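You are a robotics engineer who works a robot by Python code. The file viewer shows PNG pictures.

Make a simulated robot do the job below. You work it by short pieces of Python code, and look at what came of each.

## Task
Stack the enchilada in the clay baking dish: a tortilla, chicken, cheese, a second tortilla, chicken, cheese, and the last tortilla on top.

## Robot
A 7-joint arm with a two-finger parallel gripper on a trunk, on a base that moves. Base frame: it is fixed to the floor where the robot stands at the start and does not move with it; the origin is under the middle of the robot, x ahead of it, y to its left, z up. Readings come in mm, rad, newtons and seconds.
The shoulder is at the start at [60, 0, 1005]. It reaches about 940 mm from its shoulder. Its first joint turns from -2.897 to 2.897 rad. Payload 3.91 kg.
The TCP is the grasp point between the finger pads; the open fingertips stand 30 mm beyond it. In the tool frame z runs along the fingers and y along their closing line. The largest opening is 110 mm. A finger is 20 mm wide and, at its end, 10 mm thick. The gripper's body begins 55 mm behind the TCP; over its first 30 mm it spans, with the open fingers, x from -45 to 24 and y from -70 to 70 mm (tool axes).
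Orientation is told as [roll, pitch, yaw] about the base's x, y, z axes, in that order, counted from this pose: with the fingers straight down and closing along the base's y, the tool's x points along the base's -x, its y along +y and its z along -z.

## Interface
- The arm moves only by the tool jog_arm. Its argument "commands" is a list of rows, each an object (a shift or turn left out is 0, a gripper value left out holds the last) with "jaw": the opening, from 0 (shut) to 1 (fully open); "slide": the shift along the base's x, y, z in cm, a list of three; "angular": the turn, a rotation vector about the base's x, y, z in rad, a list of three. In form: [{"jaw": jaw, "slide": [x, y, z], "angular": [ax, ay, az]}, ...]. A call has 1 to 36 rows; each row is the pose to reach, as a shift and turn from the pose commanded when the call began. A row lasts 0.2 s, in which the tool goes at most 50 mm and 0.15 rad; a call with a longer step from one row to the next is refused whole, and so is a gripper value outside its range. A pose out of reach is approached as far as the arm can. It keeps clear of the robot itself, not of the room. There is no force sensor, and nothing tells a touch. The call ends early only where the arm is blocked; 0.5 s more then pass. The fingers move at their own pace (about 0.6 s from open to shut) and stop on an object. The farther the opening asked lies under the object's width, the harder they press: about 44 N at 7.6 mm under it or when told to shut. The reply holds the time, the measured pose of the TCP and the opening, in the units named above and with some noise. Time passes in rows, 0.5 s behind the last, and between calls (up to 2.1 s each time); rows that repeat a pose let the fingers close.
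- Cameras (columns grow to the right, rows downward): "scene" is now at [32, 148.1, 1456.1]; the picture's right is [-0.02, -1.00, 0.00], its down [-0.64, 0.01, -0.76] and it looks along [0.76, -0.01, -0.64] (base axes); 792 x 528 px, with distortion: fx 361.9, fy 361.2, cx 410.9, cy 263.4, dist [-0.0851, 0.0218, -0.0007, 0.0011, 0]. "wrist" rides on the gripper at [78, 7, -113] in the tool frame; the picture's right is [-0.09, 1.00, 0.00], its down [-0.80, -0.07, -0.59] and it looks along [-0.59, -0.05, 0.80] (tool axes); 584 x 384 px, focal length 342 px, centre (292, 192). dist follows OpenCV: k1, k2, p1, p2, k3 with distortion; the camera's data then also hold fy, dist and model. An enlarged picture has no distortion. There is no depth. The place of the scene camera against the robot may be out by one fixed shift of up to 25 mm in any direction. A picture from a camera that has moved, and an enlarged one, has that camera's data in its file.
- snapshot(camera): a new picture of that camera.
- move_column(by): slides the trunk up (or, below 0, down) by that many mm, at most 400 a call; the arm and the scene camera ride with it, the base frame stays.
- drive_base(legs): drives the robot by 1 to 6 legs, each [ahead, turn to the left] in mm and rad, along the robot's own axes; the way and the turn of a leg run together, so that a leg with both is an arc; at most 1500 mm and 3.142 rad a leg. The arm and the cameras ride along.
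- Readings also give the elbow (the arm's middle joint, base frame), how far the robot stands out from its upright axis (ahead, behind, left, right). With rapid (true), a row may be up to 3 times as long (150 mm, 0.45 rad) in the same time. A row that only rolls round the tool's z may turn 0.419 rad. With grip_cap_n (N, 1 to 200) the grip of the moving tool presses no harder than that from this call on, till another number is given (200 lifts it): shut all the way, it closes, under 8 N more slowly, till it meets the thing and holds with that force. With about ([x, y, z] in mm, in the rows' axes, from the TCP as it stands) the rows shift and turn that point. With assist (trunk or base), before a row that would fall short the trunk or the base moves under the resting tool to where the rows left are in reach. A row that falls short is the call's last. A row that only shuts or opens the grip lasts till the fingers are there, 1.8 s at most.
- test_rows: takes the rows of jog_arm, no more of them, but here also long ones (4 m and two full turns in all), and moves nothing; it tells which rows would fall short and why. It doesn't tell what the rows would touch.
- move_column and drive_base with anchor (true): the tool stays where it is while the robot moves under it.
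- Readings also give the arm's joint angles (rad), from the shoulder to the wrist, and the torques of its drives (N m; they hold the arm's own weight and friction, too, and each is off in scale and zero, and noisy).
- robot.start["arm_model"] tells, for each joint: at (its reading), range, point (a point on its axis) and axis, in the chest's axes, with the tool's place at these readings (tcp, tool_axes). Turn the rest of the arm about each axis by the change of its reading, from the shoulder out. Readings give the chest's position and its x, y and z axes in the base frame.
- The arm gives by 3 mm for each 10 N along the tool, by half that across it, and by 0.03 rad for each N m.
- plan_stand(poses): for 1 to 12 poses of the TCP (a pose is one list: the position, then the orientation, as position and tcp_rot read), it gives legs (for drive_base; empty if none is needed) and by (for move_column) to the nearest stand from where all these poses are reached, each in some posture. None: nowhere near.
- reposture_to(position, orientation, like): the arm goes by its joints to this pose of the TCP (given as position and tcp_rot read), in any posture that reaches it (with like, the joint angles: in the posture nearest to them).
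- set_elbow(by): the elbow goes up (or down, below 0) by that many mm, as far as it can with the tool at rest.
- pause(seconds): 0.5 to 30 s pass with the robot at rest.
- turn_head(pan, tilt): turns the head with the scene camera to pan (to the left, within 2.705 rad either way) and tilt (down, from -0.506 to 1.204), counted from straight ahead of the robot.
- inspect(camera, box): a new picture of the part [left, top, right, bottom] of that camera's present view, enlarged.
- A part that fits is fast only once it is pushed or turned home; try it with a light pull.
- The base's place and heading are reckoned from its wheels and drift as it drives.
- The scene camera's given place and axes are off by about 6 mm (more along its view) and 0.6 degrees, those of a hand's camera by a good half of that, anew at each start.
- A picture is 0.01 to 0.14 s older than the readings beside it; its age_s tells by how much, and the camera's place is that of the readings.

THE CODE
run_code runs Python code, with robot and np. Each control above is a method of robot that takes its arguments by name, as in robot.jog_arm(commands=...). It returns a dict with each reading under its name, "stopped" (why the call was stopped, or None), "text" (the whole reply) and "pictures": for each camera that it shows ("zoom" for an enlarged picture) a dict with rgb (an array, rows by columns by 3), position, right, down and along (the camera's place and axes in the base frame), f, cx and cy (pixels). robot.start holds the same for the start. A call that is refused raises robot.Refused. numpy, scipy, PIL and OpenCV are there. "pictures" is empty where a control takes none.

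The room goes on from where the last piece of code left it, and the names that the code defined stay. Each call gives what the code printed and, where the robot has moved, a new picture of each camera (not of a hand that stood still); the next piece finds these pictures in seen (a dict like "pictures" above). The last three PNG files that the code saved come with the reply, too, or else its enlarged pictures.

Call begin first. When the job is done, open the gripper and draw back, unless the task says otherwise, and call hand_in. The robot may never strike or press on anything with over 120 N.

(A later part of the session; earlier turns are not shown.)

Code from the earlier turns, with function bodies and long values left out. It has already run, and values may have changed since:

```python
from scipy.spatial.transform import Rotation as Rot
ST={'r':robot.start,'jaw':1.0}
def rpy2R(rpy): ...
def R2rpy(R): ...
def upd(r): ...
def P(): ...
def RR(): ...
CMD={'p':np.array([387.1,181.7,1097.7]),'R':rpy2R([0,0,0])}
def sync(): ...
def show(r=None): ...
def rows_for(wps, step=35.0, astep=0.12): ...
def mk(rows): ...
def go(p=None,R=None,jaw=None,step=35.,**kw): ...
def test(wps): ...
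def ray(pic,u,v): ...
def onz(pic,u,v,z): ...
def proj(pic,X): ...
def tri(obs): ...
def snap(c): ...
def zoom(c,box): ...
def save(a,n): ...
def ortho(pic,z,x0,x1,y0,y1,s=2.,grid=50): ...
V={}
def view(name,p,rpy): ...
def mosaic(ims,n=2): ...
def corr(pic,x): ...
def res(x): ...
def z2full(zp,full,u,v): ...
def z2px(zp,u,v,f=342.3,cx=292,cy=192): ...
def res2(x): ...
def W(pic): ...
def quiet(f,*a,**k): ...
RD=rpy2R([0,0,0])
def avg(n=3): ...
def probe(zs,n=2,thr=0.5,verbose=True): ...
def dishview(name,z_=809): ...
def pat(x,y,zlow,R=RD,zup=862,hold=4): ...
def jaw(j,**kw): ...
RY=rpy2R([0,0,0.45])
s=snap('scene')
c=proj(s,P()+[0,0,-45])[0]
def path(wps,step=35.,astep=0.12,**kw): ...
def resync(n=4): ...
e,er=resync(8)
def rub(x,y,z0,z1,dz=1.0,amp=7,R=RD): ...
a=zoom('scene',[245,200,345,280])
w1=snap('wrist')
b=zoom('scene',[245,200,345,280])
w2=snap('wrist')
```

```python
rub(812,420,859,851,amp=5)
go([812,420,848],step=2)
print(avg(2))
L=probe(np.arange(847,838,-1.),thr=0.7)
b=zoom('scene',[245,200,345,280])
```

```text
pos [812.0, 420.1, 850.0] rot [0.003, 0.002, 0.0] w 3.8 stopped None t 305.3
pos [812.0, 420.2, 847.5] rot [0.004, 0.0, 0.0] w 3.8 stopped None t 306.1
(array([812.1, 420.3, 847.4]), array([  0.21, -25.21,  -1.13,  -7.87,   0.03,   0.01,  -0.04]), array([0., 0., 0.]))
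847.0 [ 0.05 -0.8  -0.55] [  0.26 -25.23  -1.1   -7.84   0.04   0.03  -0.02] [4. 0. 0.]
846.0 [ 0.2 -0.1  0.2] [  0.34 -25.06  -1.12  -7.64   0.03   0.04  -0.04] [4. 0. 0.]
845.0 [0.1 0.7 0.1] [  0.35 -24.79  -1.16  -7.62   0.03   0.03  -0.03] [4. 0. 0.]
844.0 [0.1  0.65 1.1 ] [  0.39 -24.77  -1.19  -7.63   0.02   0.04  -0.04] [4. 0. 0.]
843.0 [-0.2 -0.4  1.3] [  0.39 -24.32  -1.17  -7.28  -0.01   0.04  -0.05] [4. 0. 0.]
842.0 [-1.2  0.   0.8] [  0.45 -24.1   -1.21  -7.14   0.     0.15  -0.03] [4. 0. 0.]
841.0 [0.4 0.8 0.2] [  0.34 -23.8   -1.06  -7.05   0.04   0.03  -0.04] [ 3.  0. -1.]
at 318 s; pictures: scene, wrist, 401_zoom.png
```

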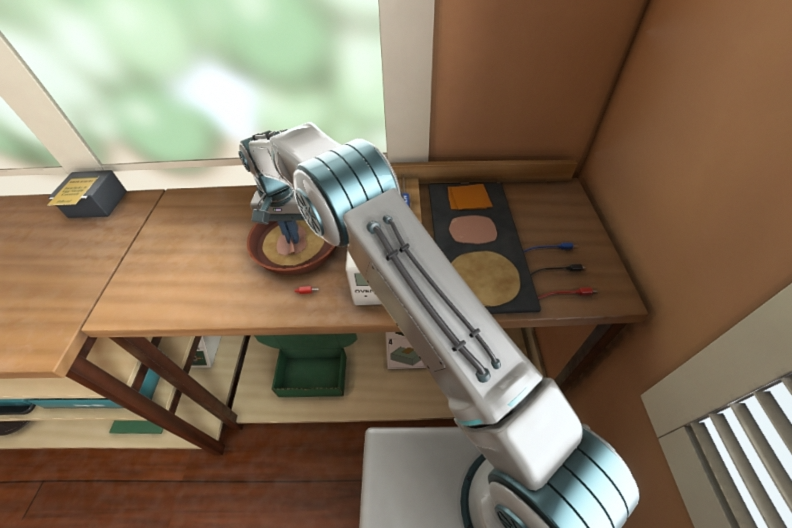

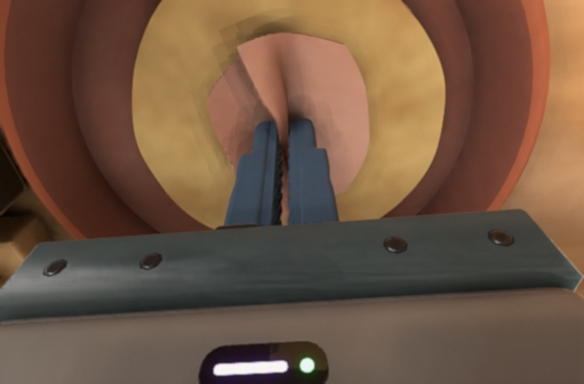

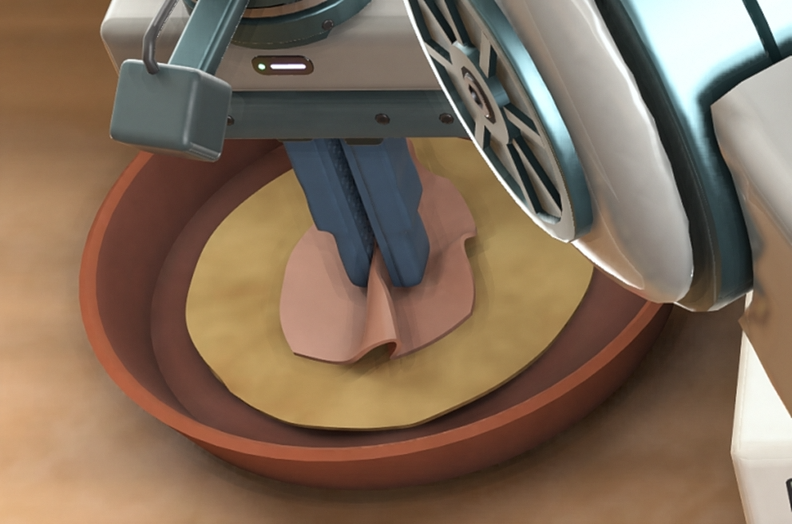

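```python
path([(None,None,0.07),(None,None,0.12)],grip_cap_n=200)
go([812,420,839.6])
print(avg(2))
path([(None,None,j) for j in (0.17,0.22,0.27,0.32,0.37)])
print(avg(2))
b=zoom('scene',[245,200,345,280])
```

```text
pos [812.2, 419.9, 841.0] rot [-0.006, 0.0, 0.002] w 13.5 stopped None t 318.5
pos [812.3, 419.9, 840.7] rot [-0.006, 0.0, 0.002] w 13.4 stopped None t 319.0
(array([812.25, 419.8 , 840.7 ]), array([  0.1 , -24.11,  -1.05,  -7.19,   0.04,   0.  ,  -0.06]), array([-0.01,  0.  ,  0.  ]))
pos [812.3, 419.8, 840.6] rot [-0.004, -0.002, 0.002] w 40.5 stopped None t 321.4
(array([812.3, 419.8, 840.6]), array([ -0.08, -23.48,  -0.9 ,  -7.  ,   0.1 ,  -0.09,  -0.07]), array([-0., -0.,  0.]))
at 322 s; pictures: scene, wrist, 410_zoom.png
```

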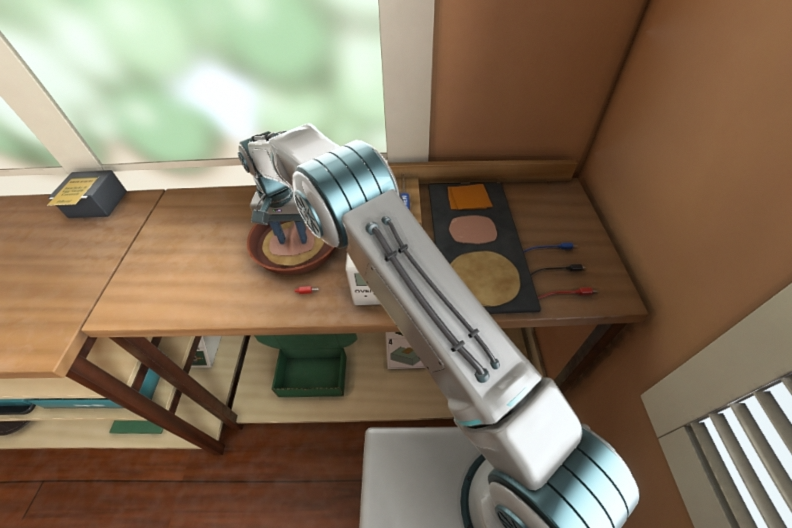

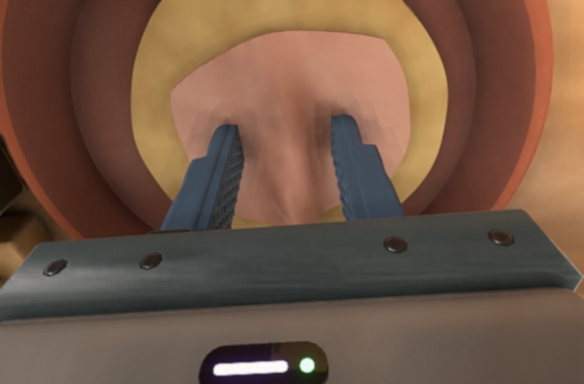

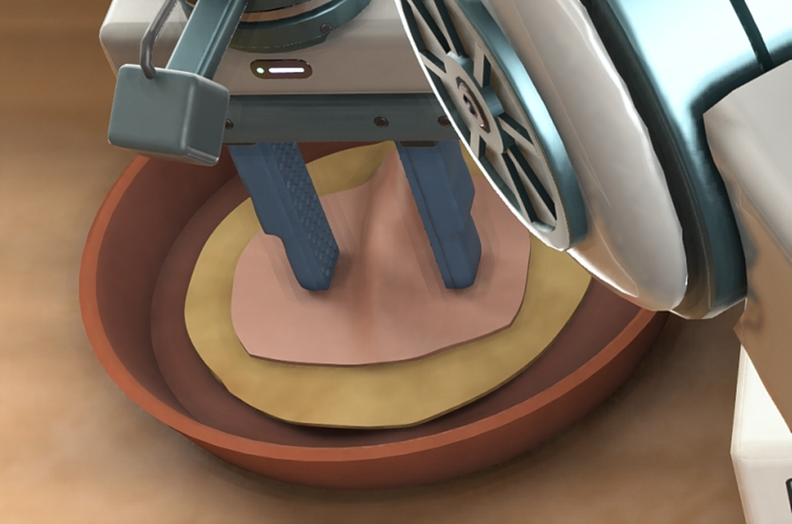

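```python
path([(None,None,j) for j in (0.41,0.45,0.49)])
print(avg(2))
a=zoom('scene',[245,200,345,280])
robot.pause(seconds=5)
path([([812,420,852],RD,None,3),([812,420,875],RD,None,10),([745,414,1010],RD,0.9)])
b=zoom('scene',[245,200,345,280])
dishview('d2',811)
save(np.hstack([a['rgb'],b['rgb']]),'a.png')
```

```text
pos [812.5, 419.6, 840.6] rot [-0.004, -0.002, 0.002] w 54.1 stopped None t 323.2
(array([812.4, 419.6, 840.6]), array([  0.04, -23.44,  -0.85,  -7.15,   0.09,  -0.08,  -0.07]), array([-0., -0.,  0.]))
pos [744.3, 414.2, 1010.3] rot [0.0, -0.002, 0.002] w 99.3 stopped None t 332.3
at 332 s; pictures: scene, wrist, dish.png, a.png
```

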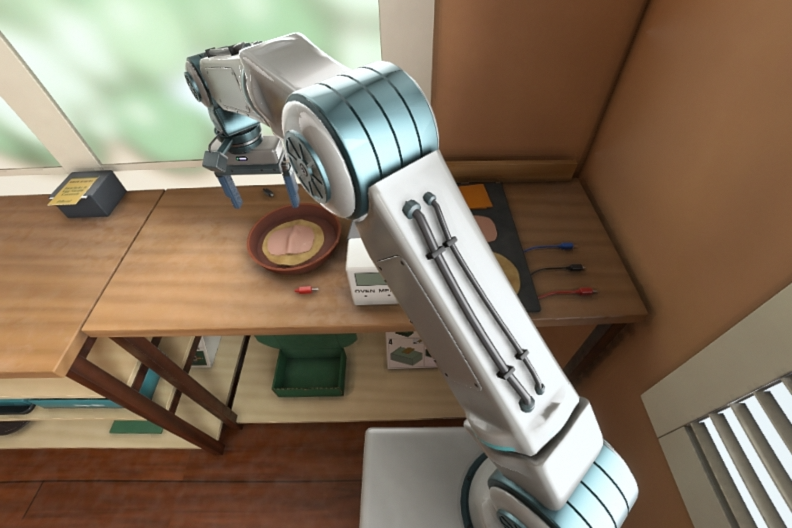

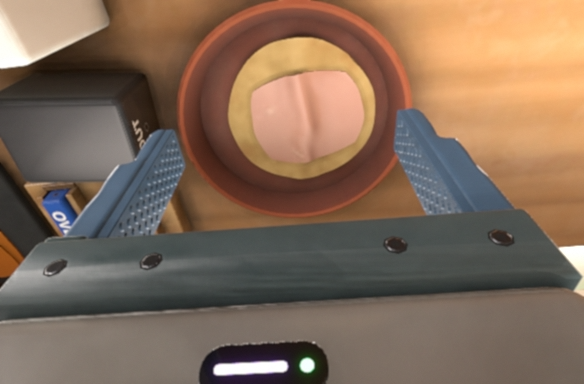

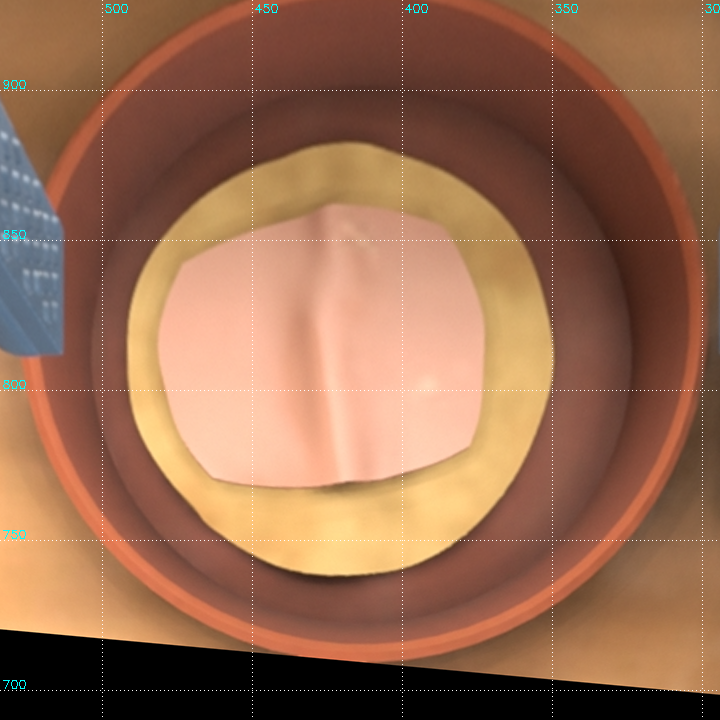

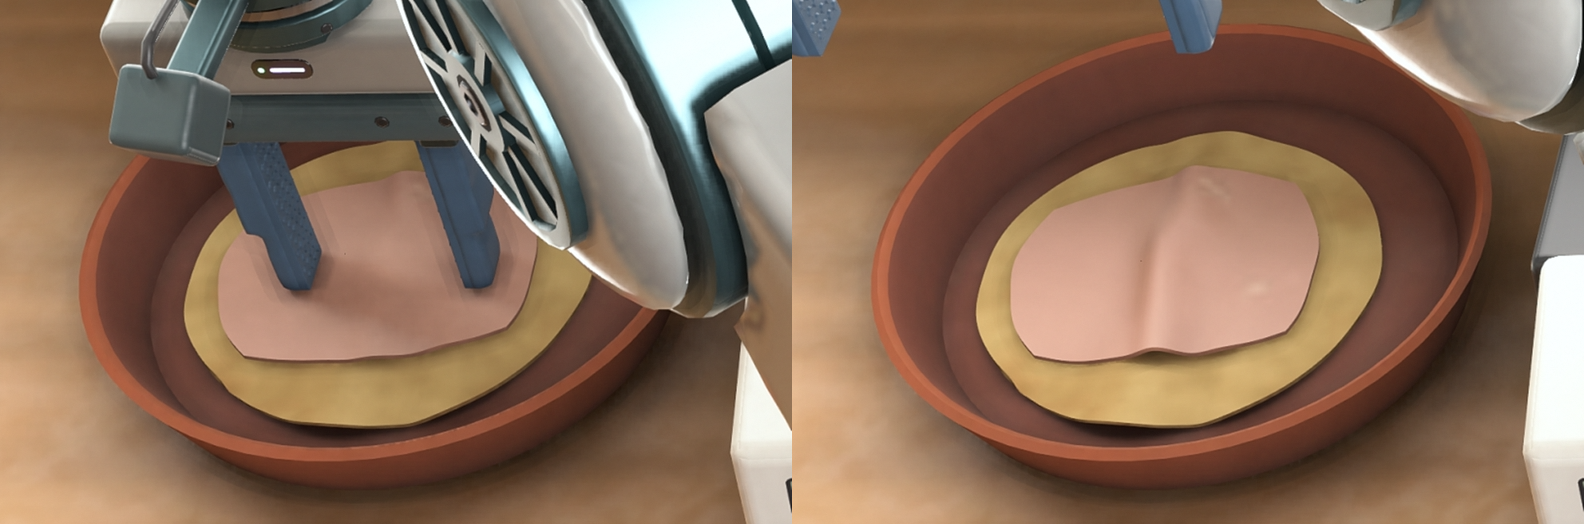

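```python
path([([745,414,1040],RD,None),([850,-10,1030],RD,None),([900,-10,970],RD,None)])
robot.pause(seconds=0.5)
pic=snap('wrist');V['cs']=pic
save(ortho(W(pic),816,820,1080,-130,110,3),'o.png')
RC=rpy2R([0,0,0.12])
test([([958,-13,845],RC,None)])
```

```text
pos [900.5, -11.4, 969.4] rot [0.0, 0.0, 0.002] w 99.3 stopped None t 336.2
every row is in reach
at 337 s; pictures: scene, wrist, o.png
```

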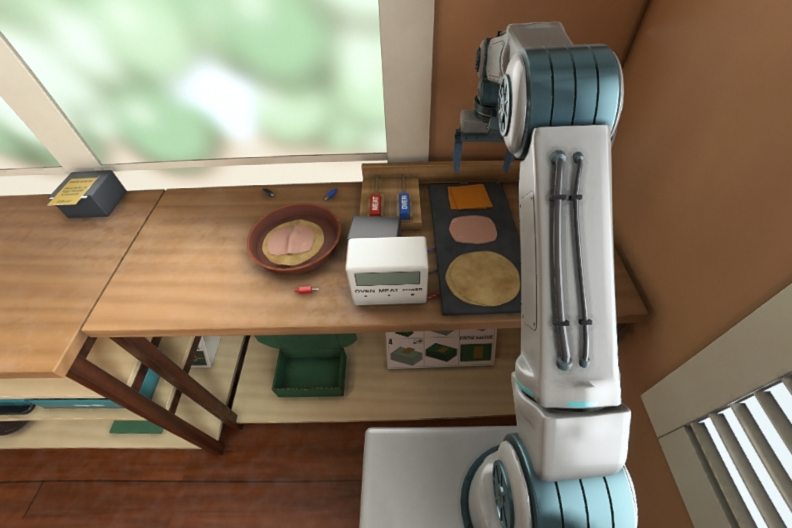

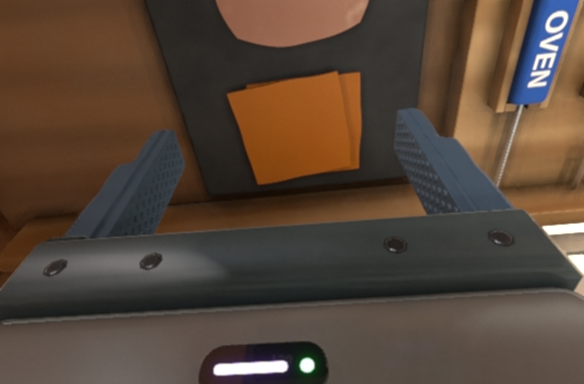

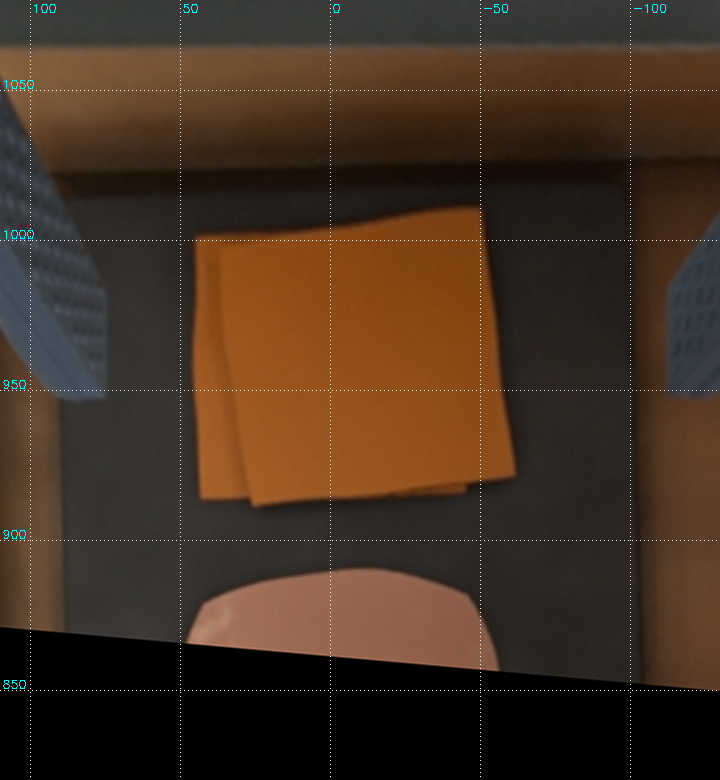

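```python
jaw(0.44)
path([([959,-11,900],RC,None,20),([959,-11,857],RC,None,8)])
L=probe(np.arange(853,841,-1.),thr=0.45)
z=zoom('scene',[420,160,520,235])
```

```text
jaw 48.1
pos [959.6, -11.6, 856.3] rot [0.0, 0.002, 0.122] w 48.1 stopped None t 340.1
853.0 [ 0.4  -0.1  -0.65] [  0.28 -25.38  -1.4   -7.97   0.03   0.03  -0.07] [  0.   2. 122.]
852.0 [ 0.4 -0.1  0.4] [  0.22 -25.3   -1.4   -7.94   0.01   0.01  -0.07] [  0.   2. 122.]
851.0 [-0.4 -0.1  0.2] [  0.27 -25.36  -1.41  -7.89   0.03   0.01  -0.06] [  0.   2. 122.]
850.0 [-0.95  0.1   1.  ] [  0.29 -25.41  -1.41  -7.9    0.01   0.01  -0.07] [  0.   2. 122.]
849.0 [-0.7 -1.4  0.4] [  0.22 -25.46  -1.36  -7.82   0.02   0.03  -0.07] [  0.   2. 122.]
848.0 [-0.7 -1.4  1.4] [  0.26 -25.41  -1.38  -7.95   0.     0.04  -0.07] [  0.   2. 122.]
847.0 [-0.1 -0.6 -1.6] [  0.28 -25.46  -1.32  -7.92   0.01   0.03  -0.07] [  0.   2. 122.]
846.0 [ 0.35 -0.8   1.3 ] [  0.18 -24.58  -1.35  -7.51   0.03   0.02  -0.07] [  0.   2. 122.]
at 352 s; pictures: scene, wrist, 453_zoom.png
```

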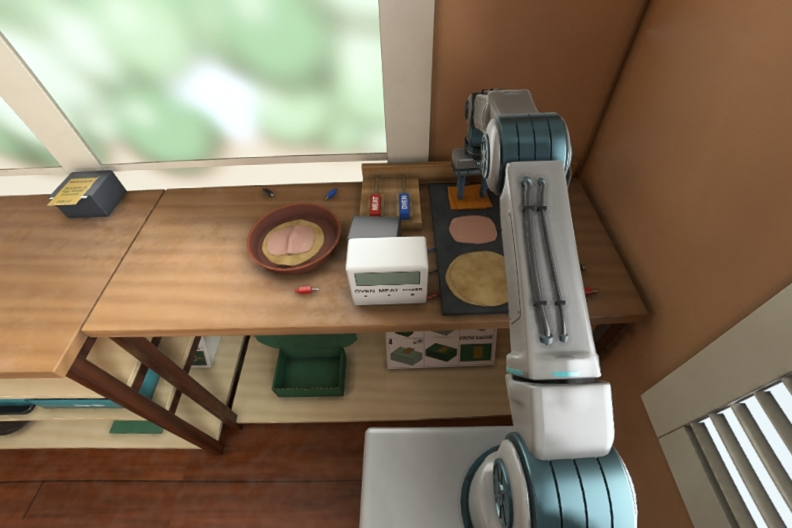

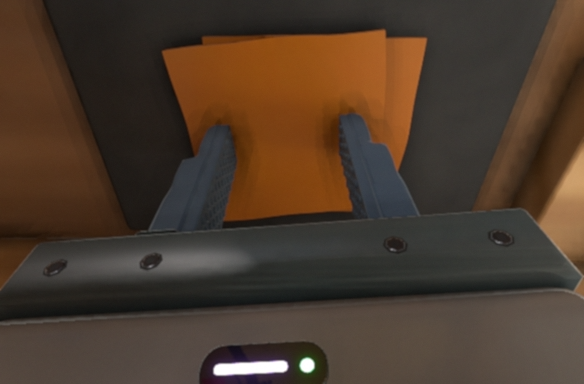

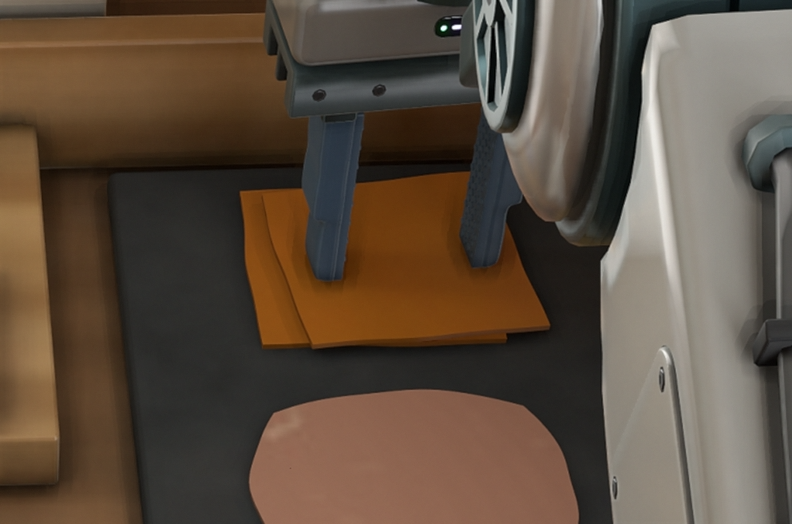

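```python
go([959,-11,844.4])
print(avg(2))
path([(None,None,j) for j in (0.40,0.36,0.32)])
print(avg(2))
z=zoom('scene',[420,160,520,235])
```

```text
pos [959.3, -11.8, 847.1] rot [0.0, 0.0, 0.122] w 48.1 stopped None t 352.2
(array([959.3 , -11.85, 847.1 ]), array([  0.11, -22.98,  -1.19,  -6.67,   0.04,  -0.04,  -0.07]), array([0.  , 0.  , 0.12]))
pos [959.3, -11.5, 847.1] rot [0.002, 0.004, 0.122] w 35.0 stopped None t 354.4
(array([959.3, -11.5, 847. ]), array([  0.32, -22.73,  -1.32,  -6.81,   0.  ,  -0.1 ,  -0.07]), array([0.  , 0.  , 0.12]))
at 355 s; pictures: scene, wrist, 461_zoom.png
```

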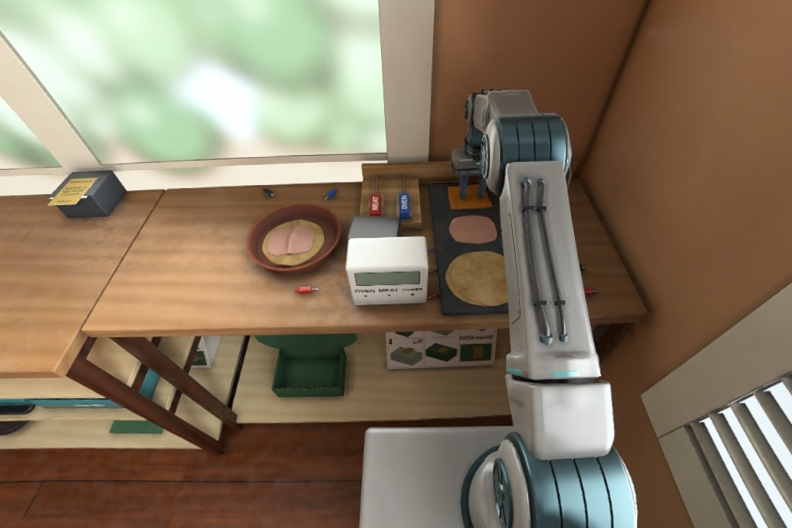

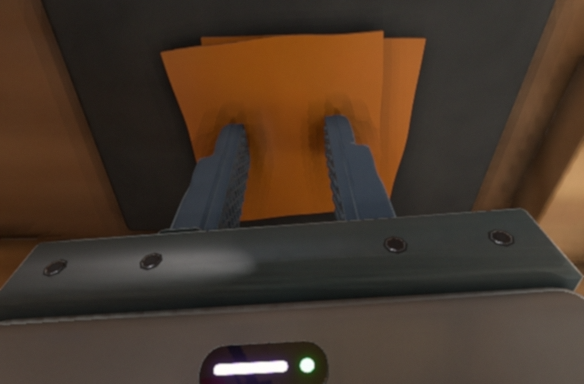

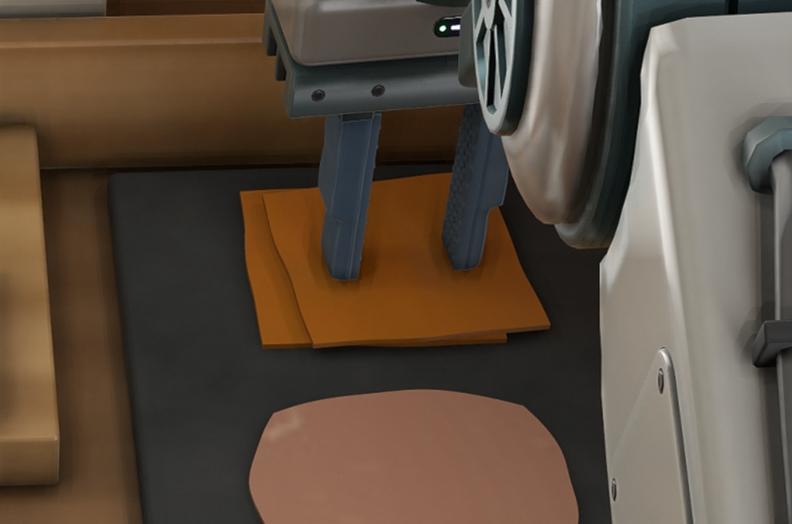

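```python
go([959,-11,856],step=4)
jaw(0.55)
path([([959,-12,848],RC,None,4),([959,-12,842.6],RC,None,2)])
print(avg(2))
path([(None,None,j) for j in (0.51,0.47,0.43)])
print(avg(2))
z=zoom('scene',[420,160,520,235])
```

```text
pos [959.4, -10.9, 857.0] rot [0.002, 0.004, 0.12] w 34.9 stopped None t 356.4
jaw 60.7
pos [958.3, -12.7, 845.3] rot [0.002, -0.001, 0.121] w 60.8 stopped None t 358.4
(array([958.3 , -12.7 , 845.25]), array([ -0.11, -22.11,  -1.04,  -6.5 ,   0.06,  -0.17,  -0.05]), array([ 0.  , -0.  ,  0.12]))
pos [958.8, -12.3, 845.3] rot [0.002, 0.002, 0.123] w 46.5 stopped None t 360.4
(array([958.8 , -12.35, 845.3 ]), array([  0.93, -22.26,  -1.82,  -6.55,  -0.26,  -0.2 ,  -0.08]), array([0.  , 0.  , 0.12]))
at 361 s; pictures: scene, wrist, 471_zoom.png
```

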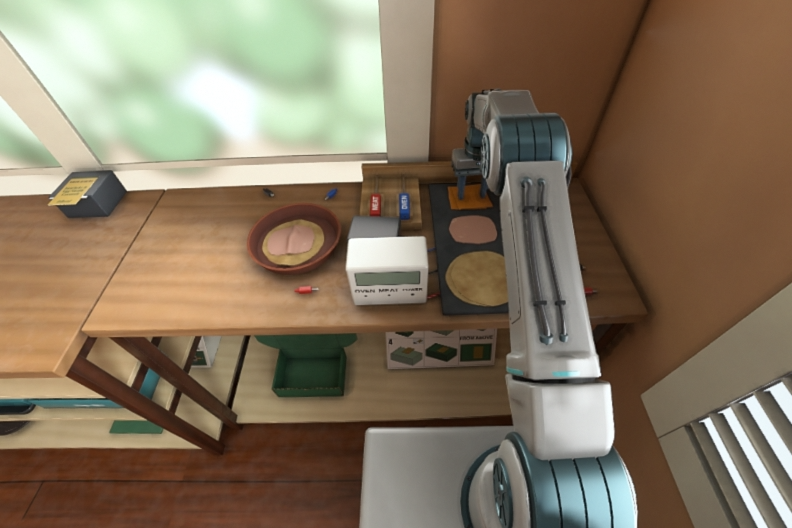

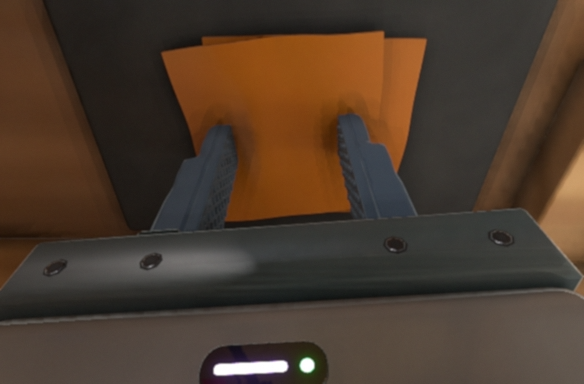

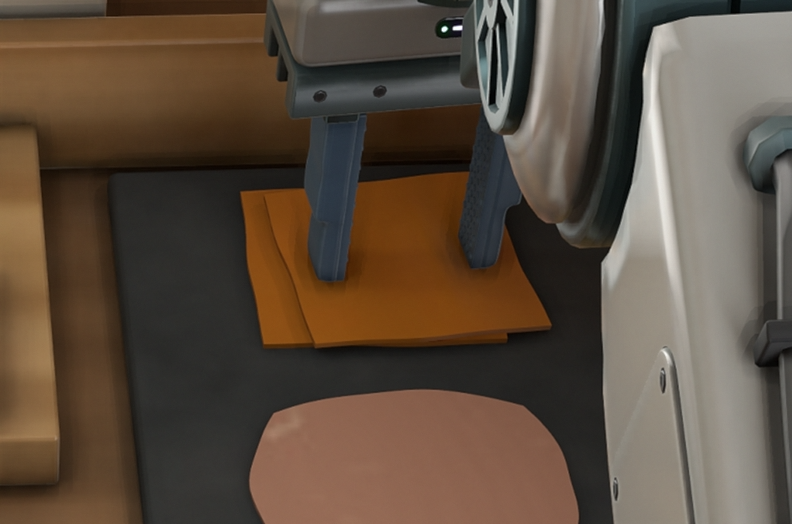

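```python
go([959,-12,856],step=4)
jaw(0.55)
print(avg(2))
path([([959,-11,848],RC,None,4),([959,-11,840.0],RC,None,2)])
print(avg(2))
path([(None,None,j) for j in (0.51,0.47,0.43)])
print(avg(2))
z=zoom('scene',[420,160,520,235])
```

```text
pos [958.9, -12.5, 856.3] rot [-0.003, 0.003, 0.122] w 46.4 stopped None t 362.6
jaw 60.4
(array([959.  , -12.15, 856.3 ]), array([  0.23, -25.36,  -1.35,  -7.97,   0.  ,   0.01,  -0.06]), array([-0.  ,  0.  ,  0.12]))
pos [958.1, -11.4, 846.6] rot [-0.001, 0.0, 0.121] w 60.2 stopped None t 365.8
(array([958.1, -11.4, 846.6]), array([ -0.23, -18.46,  -0.91,  -4.78,   0.07,  -0.26,  -0.04]), array([-0.  ,  0.  ,  0.12]))
pos [959.2, -11.3, 845.6] rot [-0.004, -0.002, 0.123] w 46.3 stopped None t 367.8
(array([959.1, -10.3, 845.6]), array([ -0.11, -18.05,  -1.05,  -4.17,   0.03,   0.03,  -0.05]), array([-0.  , -0.01,  0.12]))
at 369 s; pictures: scene, wrist, 483_zoom.png
```

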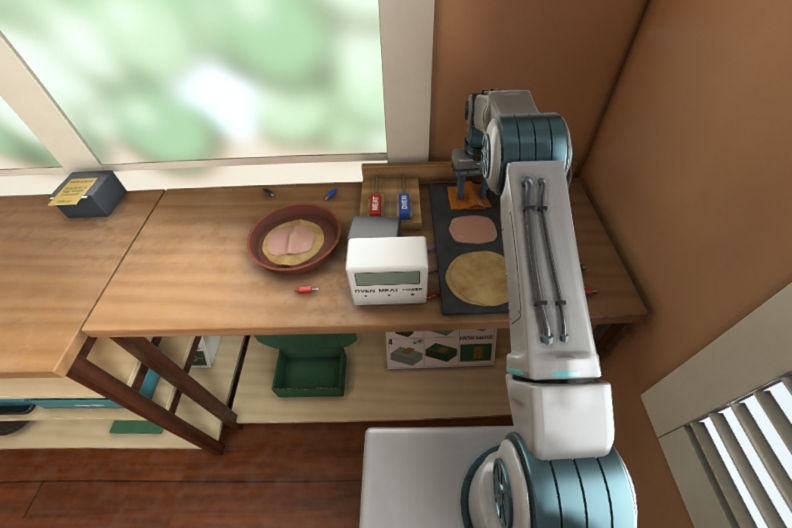

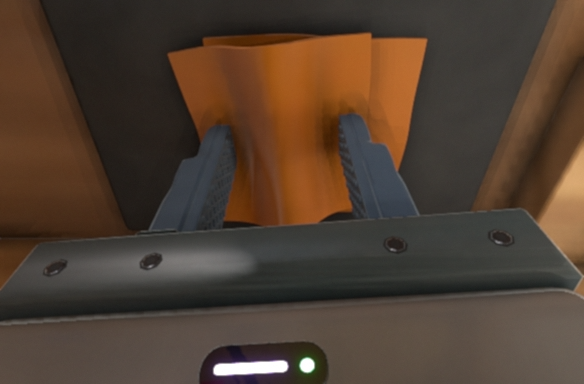

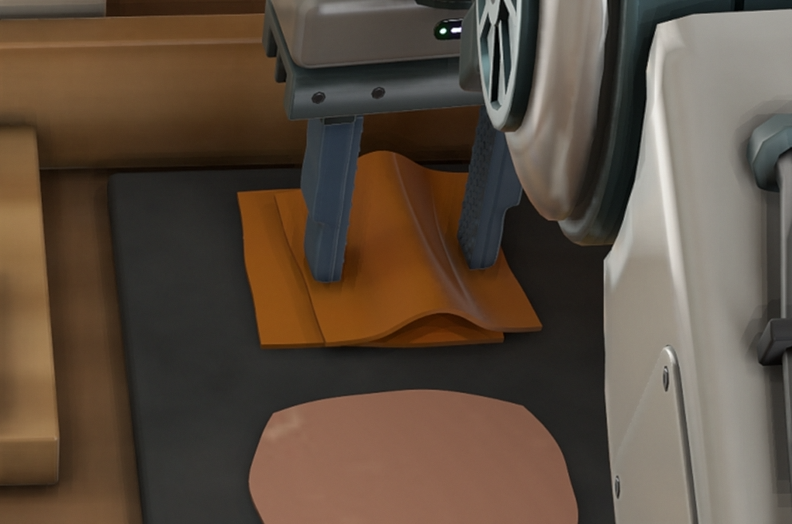

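```python
go([959,-11,842.2])
print(avg(1))
path([(None,None,j) for j in (0.39,0.35,0.31,0.27,0.23,0.19)])
print(avg(2))
z=zoom('scene',[420,160,520,235])
```

```text
pos [959.3, -10.3, 845.7] rot [0.003, -0.001, 0.122] w 47.8 stopped None t 369.3
(array([959.3, -10.2, 845.7]), array([ -0.19, -20.56,  -0.86,  -5.93,   0.14,  -0.09,  -0.07]), array([ 0.  , -0.  ,  0.12]))
pos [959.4, -10.0, 845.8] rot [0.003, -0.001, 0.122] w 20.5 stopped None t 372.5
(array([959.4, -10. , 845.8]), array([  0.16, -20.63,  -1.16,  -5.79,   0.03,  -0.06,  -0.06]), array([0.  , 0.  , 0.12]))
at 374 s; pictures: scene, wrist, 490_zoom.png
```

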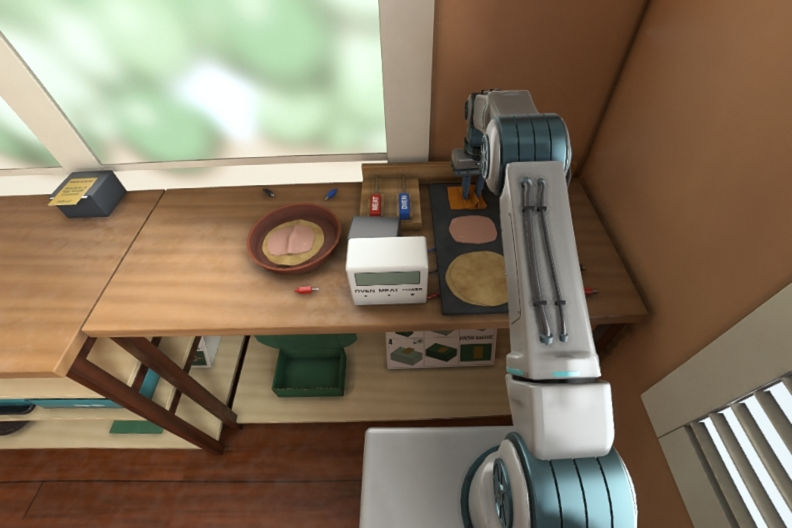

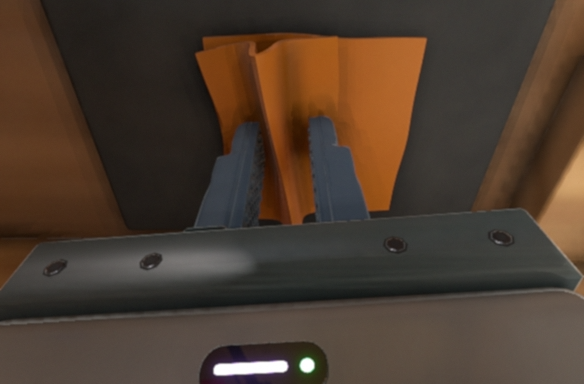

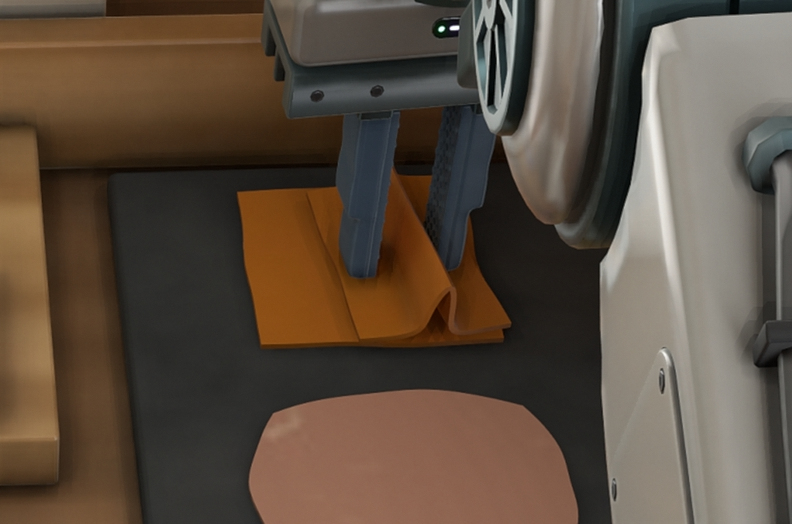

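```python
go([959,-11,843.6])
path([(None,None,j) for j in (0.14,0.09)],grip_cap_n=8)
path([(None,None,j) for j in (0.055,0.025,0.025,0.025,0.025)])
print(avg(1),ST['r']['gripper_width'])
go([959,-11,866],step=3)
a=zoom('scene',[420,160,520,235])
```

```text
pos [959.2, -9.9, 845.9] rot [0.001, -0.001, 0.121] w 20.4 stopped None t 373.8
pos [959.0, -10.1, 845.8] rot [0.002, -0.002, 0.12] w 8.1 stopped None t 375.0
pos [959.3, -10.4, 845.8] rot [0.001, 0.001, 0.12] w 4.0 stopped None t 376.2
(array([959.3, -10.4, 845.9]), array([ -0.21, -22.06,  -0.91,  -6.32,   0.16,  -0.11,  -0.06]), array([0.  , 0.  , 0.12])) 4.0
pos [958.8, -11.1, 866.3] rot [0.001, 0.003, 0.12] w 4.0 stopped None t 378.6
at 379 s; pictures: scene, wrist, 497_zoom.png
```

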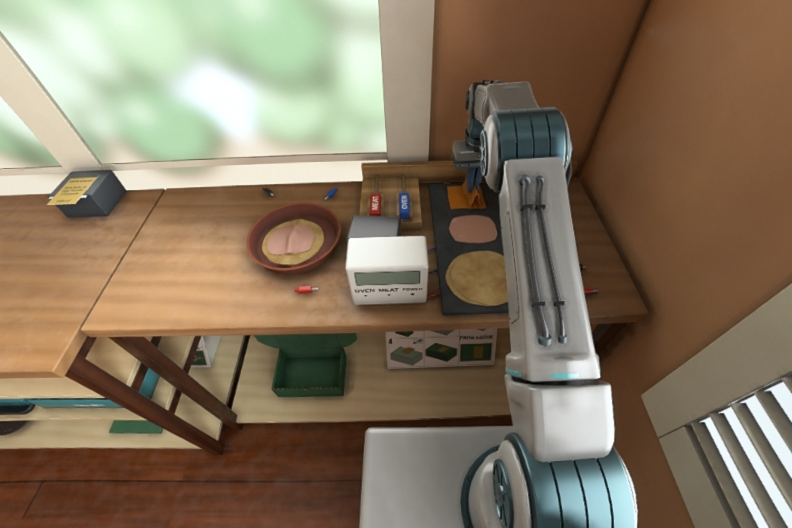

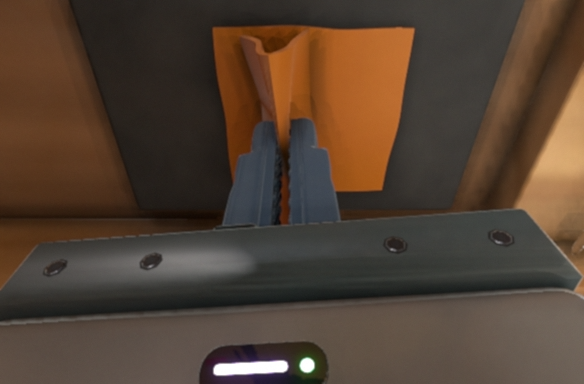

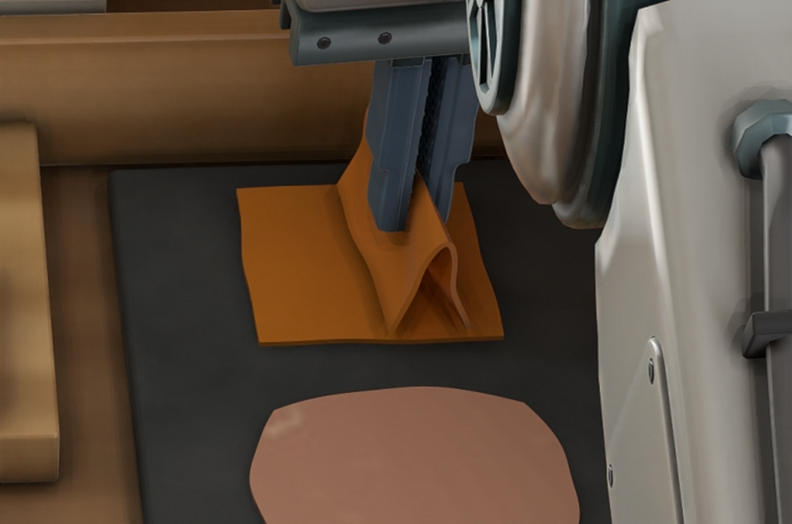

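```python
go([959,-11,890],step=3)
a=zoom('scene',[420,150,520,235])
path([([940,-11,930],RC,None,12),([860,0,1030],RD,None),([813,424,1030],RD,None),([813,424,885],RD,None)],step=22)
b=zoom('scene',[245,200,345,280])
```

```text
pos [959.3, -11.6, 889.9] rot [0.001, 0.003, 0.12] w 4.0 stopped None t 380.5
pos [812.7, 423.9, 885.4] rot [0.001, 0.001, 0.0] w 4.0 stopped None t 388.8
at 389 s; pictures: scene, wrist, 500_zoom.png, 503_zoom.png
```

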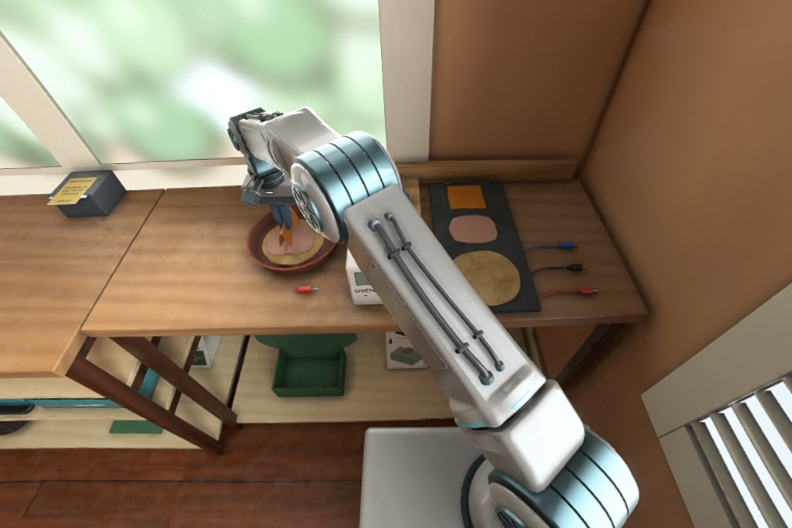

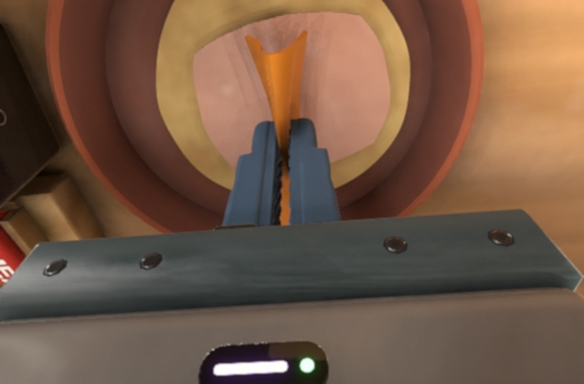

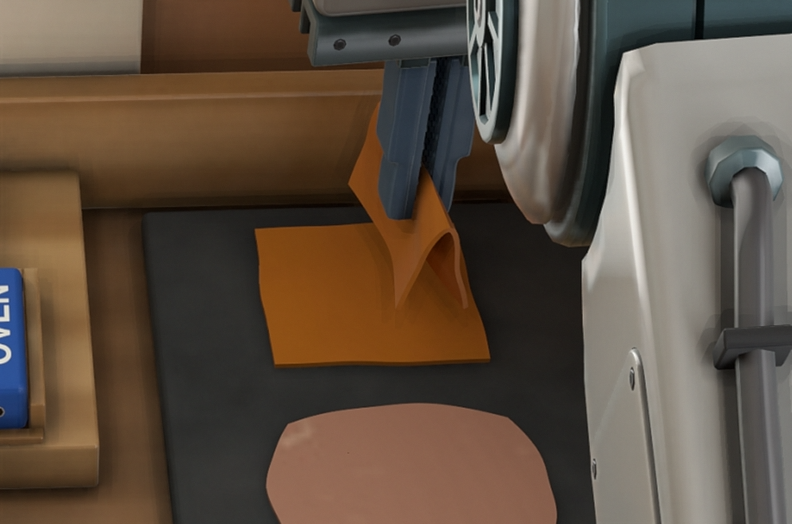

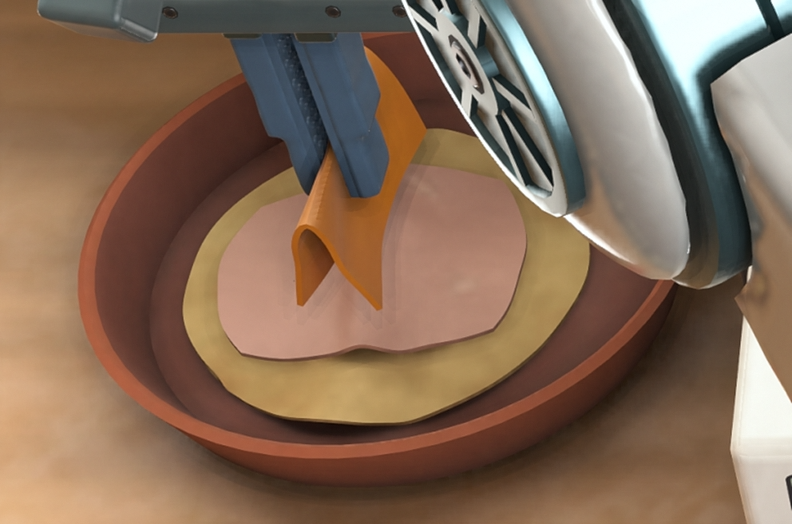

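```python
go([813,424,874],step=4)
rub(813,424,872,863,amp=4)
a=zoom('scene',[245,200,345,280]); w1=snap('wrist')
rub(813,424,862,857,amp=4)
b=zoom('scene',[245,200,345,280]); w2=snap('wrist')
print(avg(1))
save(np.hstack([a['rgb'],b['rgb']]),'a.png');save(np.hstack([w1['rgb'],w2['rgb']]),'b.png')
```

```text
pos [812.8, 422.5, 874.1] rot [0.001, 0.001, 0.0] w 4.0 stopped None t 390.0
pos [813.2, 423.0, 863.7] rot [0.001, 0.001, 0.0] w 4.0 stopped None t 396.5
pos [812.9, 424.0, 856.4] rot [0.001, 0.001, 0.0] w 4.0 stopped None t 400.5
(array([813. , 424.1, 856.3]), array([ -0.07, -24.98,  -1.22,  -8.07,   0.08,   0.1 ,   0.  ]), array([ 0.,  0., -0.]))
at 401 s; pictures: scene, wrist, a.png, b.png
```

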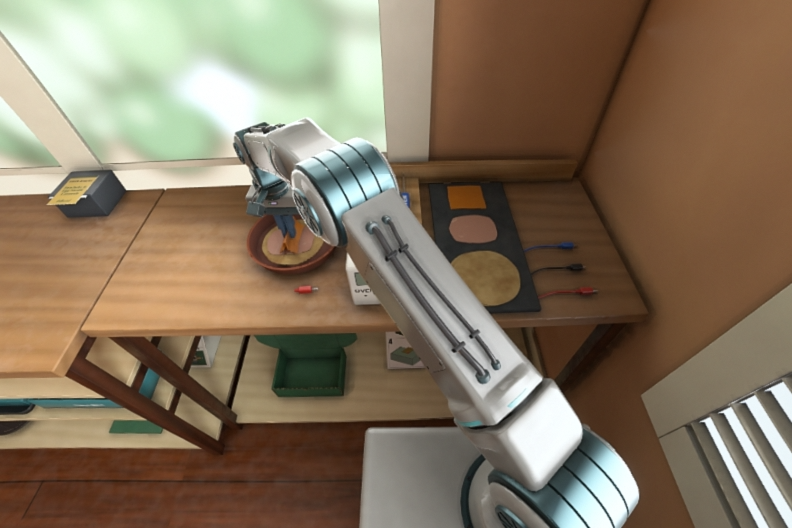

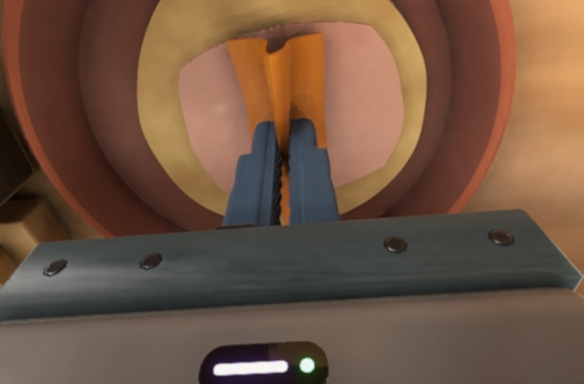

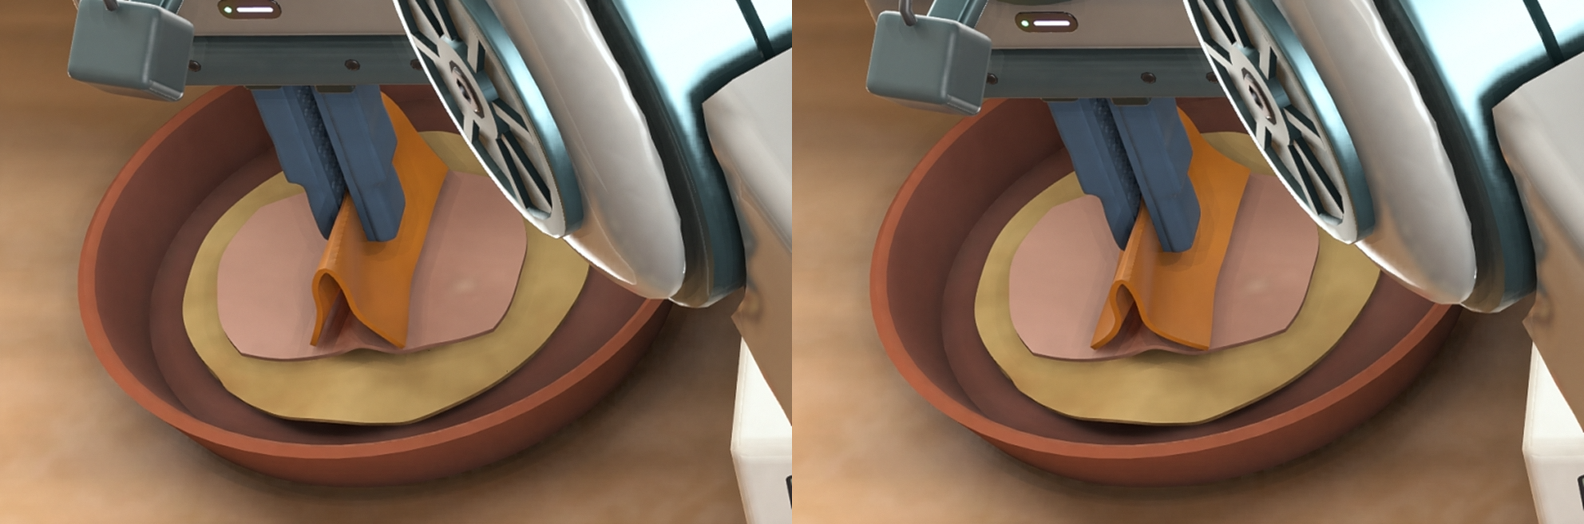

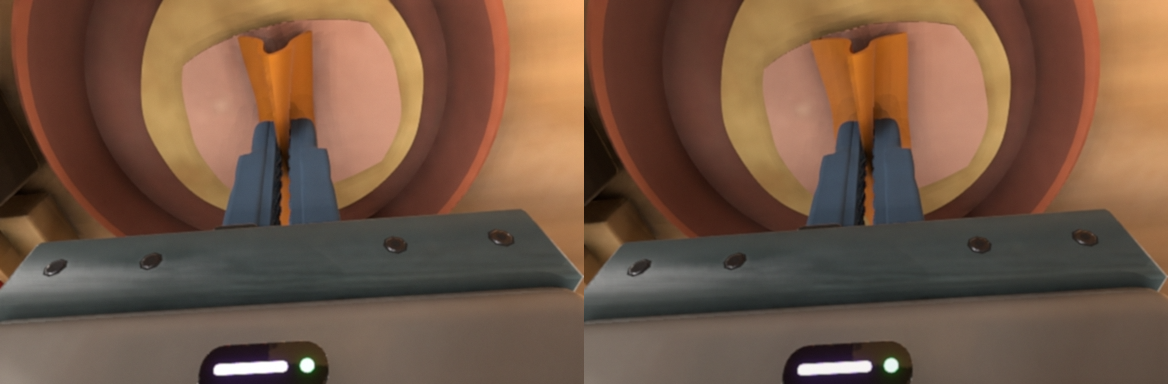

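```python
go([813,424,848],step=1.5)
print(avg(1))
go([813,424,845],step=1.5)
print(avg(1))
path([(None,None,0.07),(None,None,0.11)],grip_cap_n=200)
go([813,424,842],step=1.5)
print(avg(1))
a=zoom('scene',[245,200,345,280])
path([(None,None,j) for j in (0.15,0.19,0.23,0.27,0.31)])
print(avg(2))
b=zoom('scene',[245,200,345,280])
save(np.hstack([a['rgb'],b['rgb']]),'a.png')
```

```text
pos [813.5, 422.5, 848.9] rot [0.001, 0.001, -0.002] w 4.0 stopped None t 402.5
(array([813.4, 422.4, 848.8]), array([  0.22, -25.35,  -1.13,  -7.79,   0.03,   0.01,  -0.03]), array([ 0.,  0., -0.]))
pos [812.3, 424.1, 845.7] rot [0.001, 0.001, 0.0] w 4.0 stopped None t 403.7
(array([812.2, 424.1, 845.8]), array([  0.15, -25.28,  -1.13,  -7.78,   0.05,  -0.05,  -0.04]), array([ 0.,  0., -0.]))
pos [813.5, 423.4, 845.6] rot [0.001, 0.001, 0.0] w 11.7 stopped None t 405.2
pos [813.3, 423.8, 842.4] rot [0.001, 0.001, 0.0] w 11.7 stopped None t 405.8
(array([813.2, 423.8, 842.4]), array([  0.45, -24.45,  -1.15,  -7.51,   0.02,   0.03,  -0.07]), array([0., 0., 0.]))
pos [813.2, 423.6, 842.2] rot [0.0, 0.001, 0.0] w 34.3 stopped None t 407.7
(array([813.2, 423.6, 842.2]), array([ -0.02, -23.77,  -0.93,  -7.21,   0.13,  -0.09,  -0.07]), array([0., 0., 0.]))
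at 409 s; pictures: scene, wrist, a.png
```

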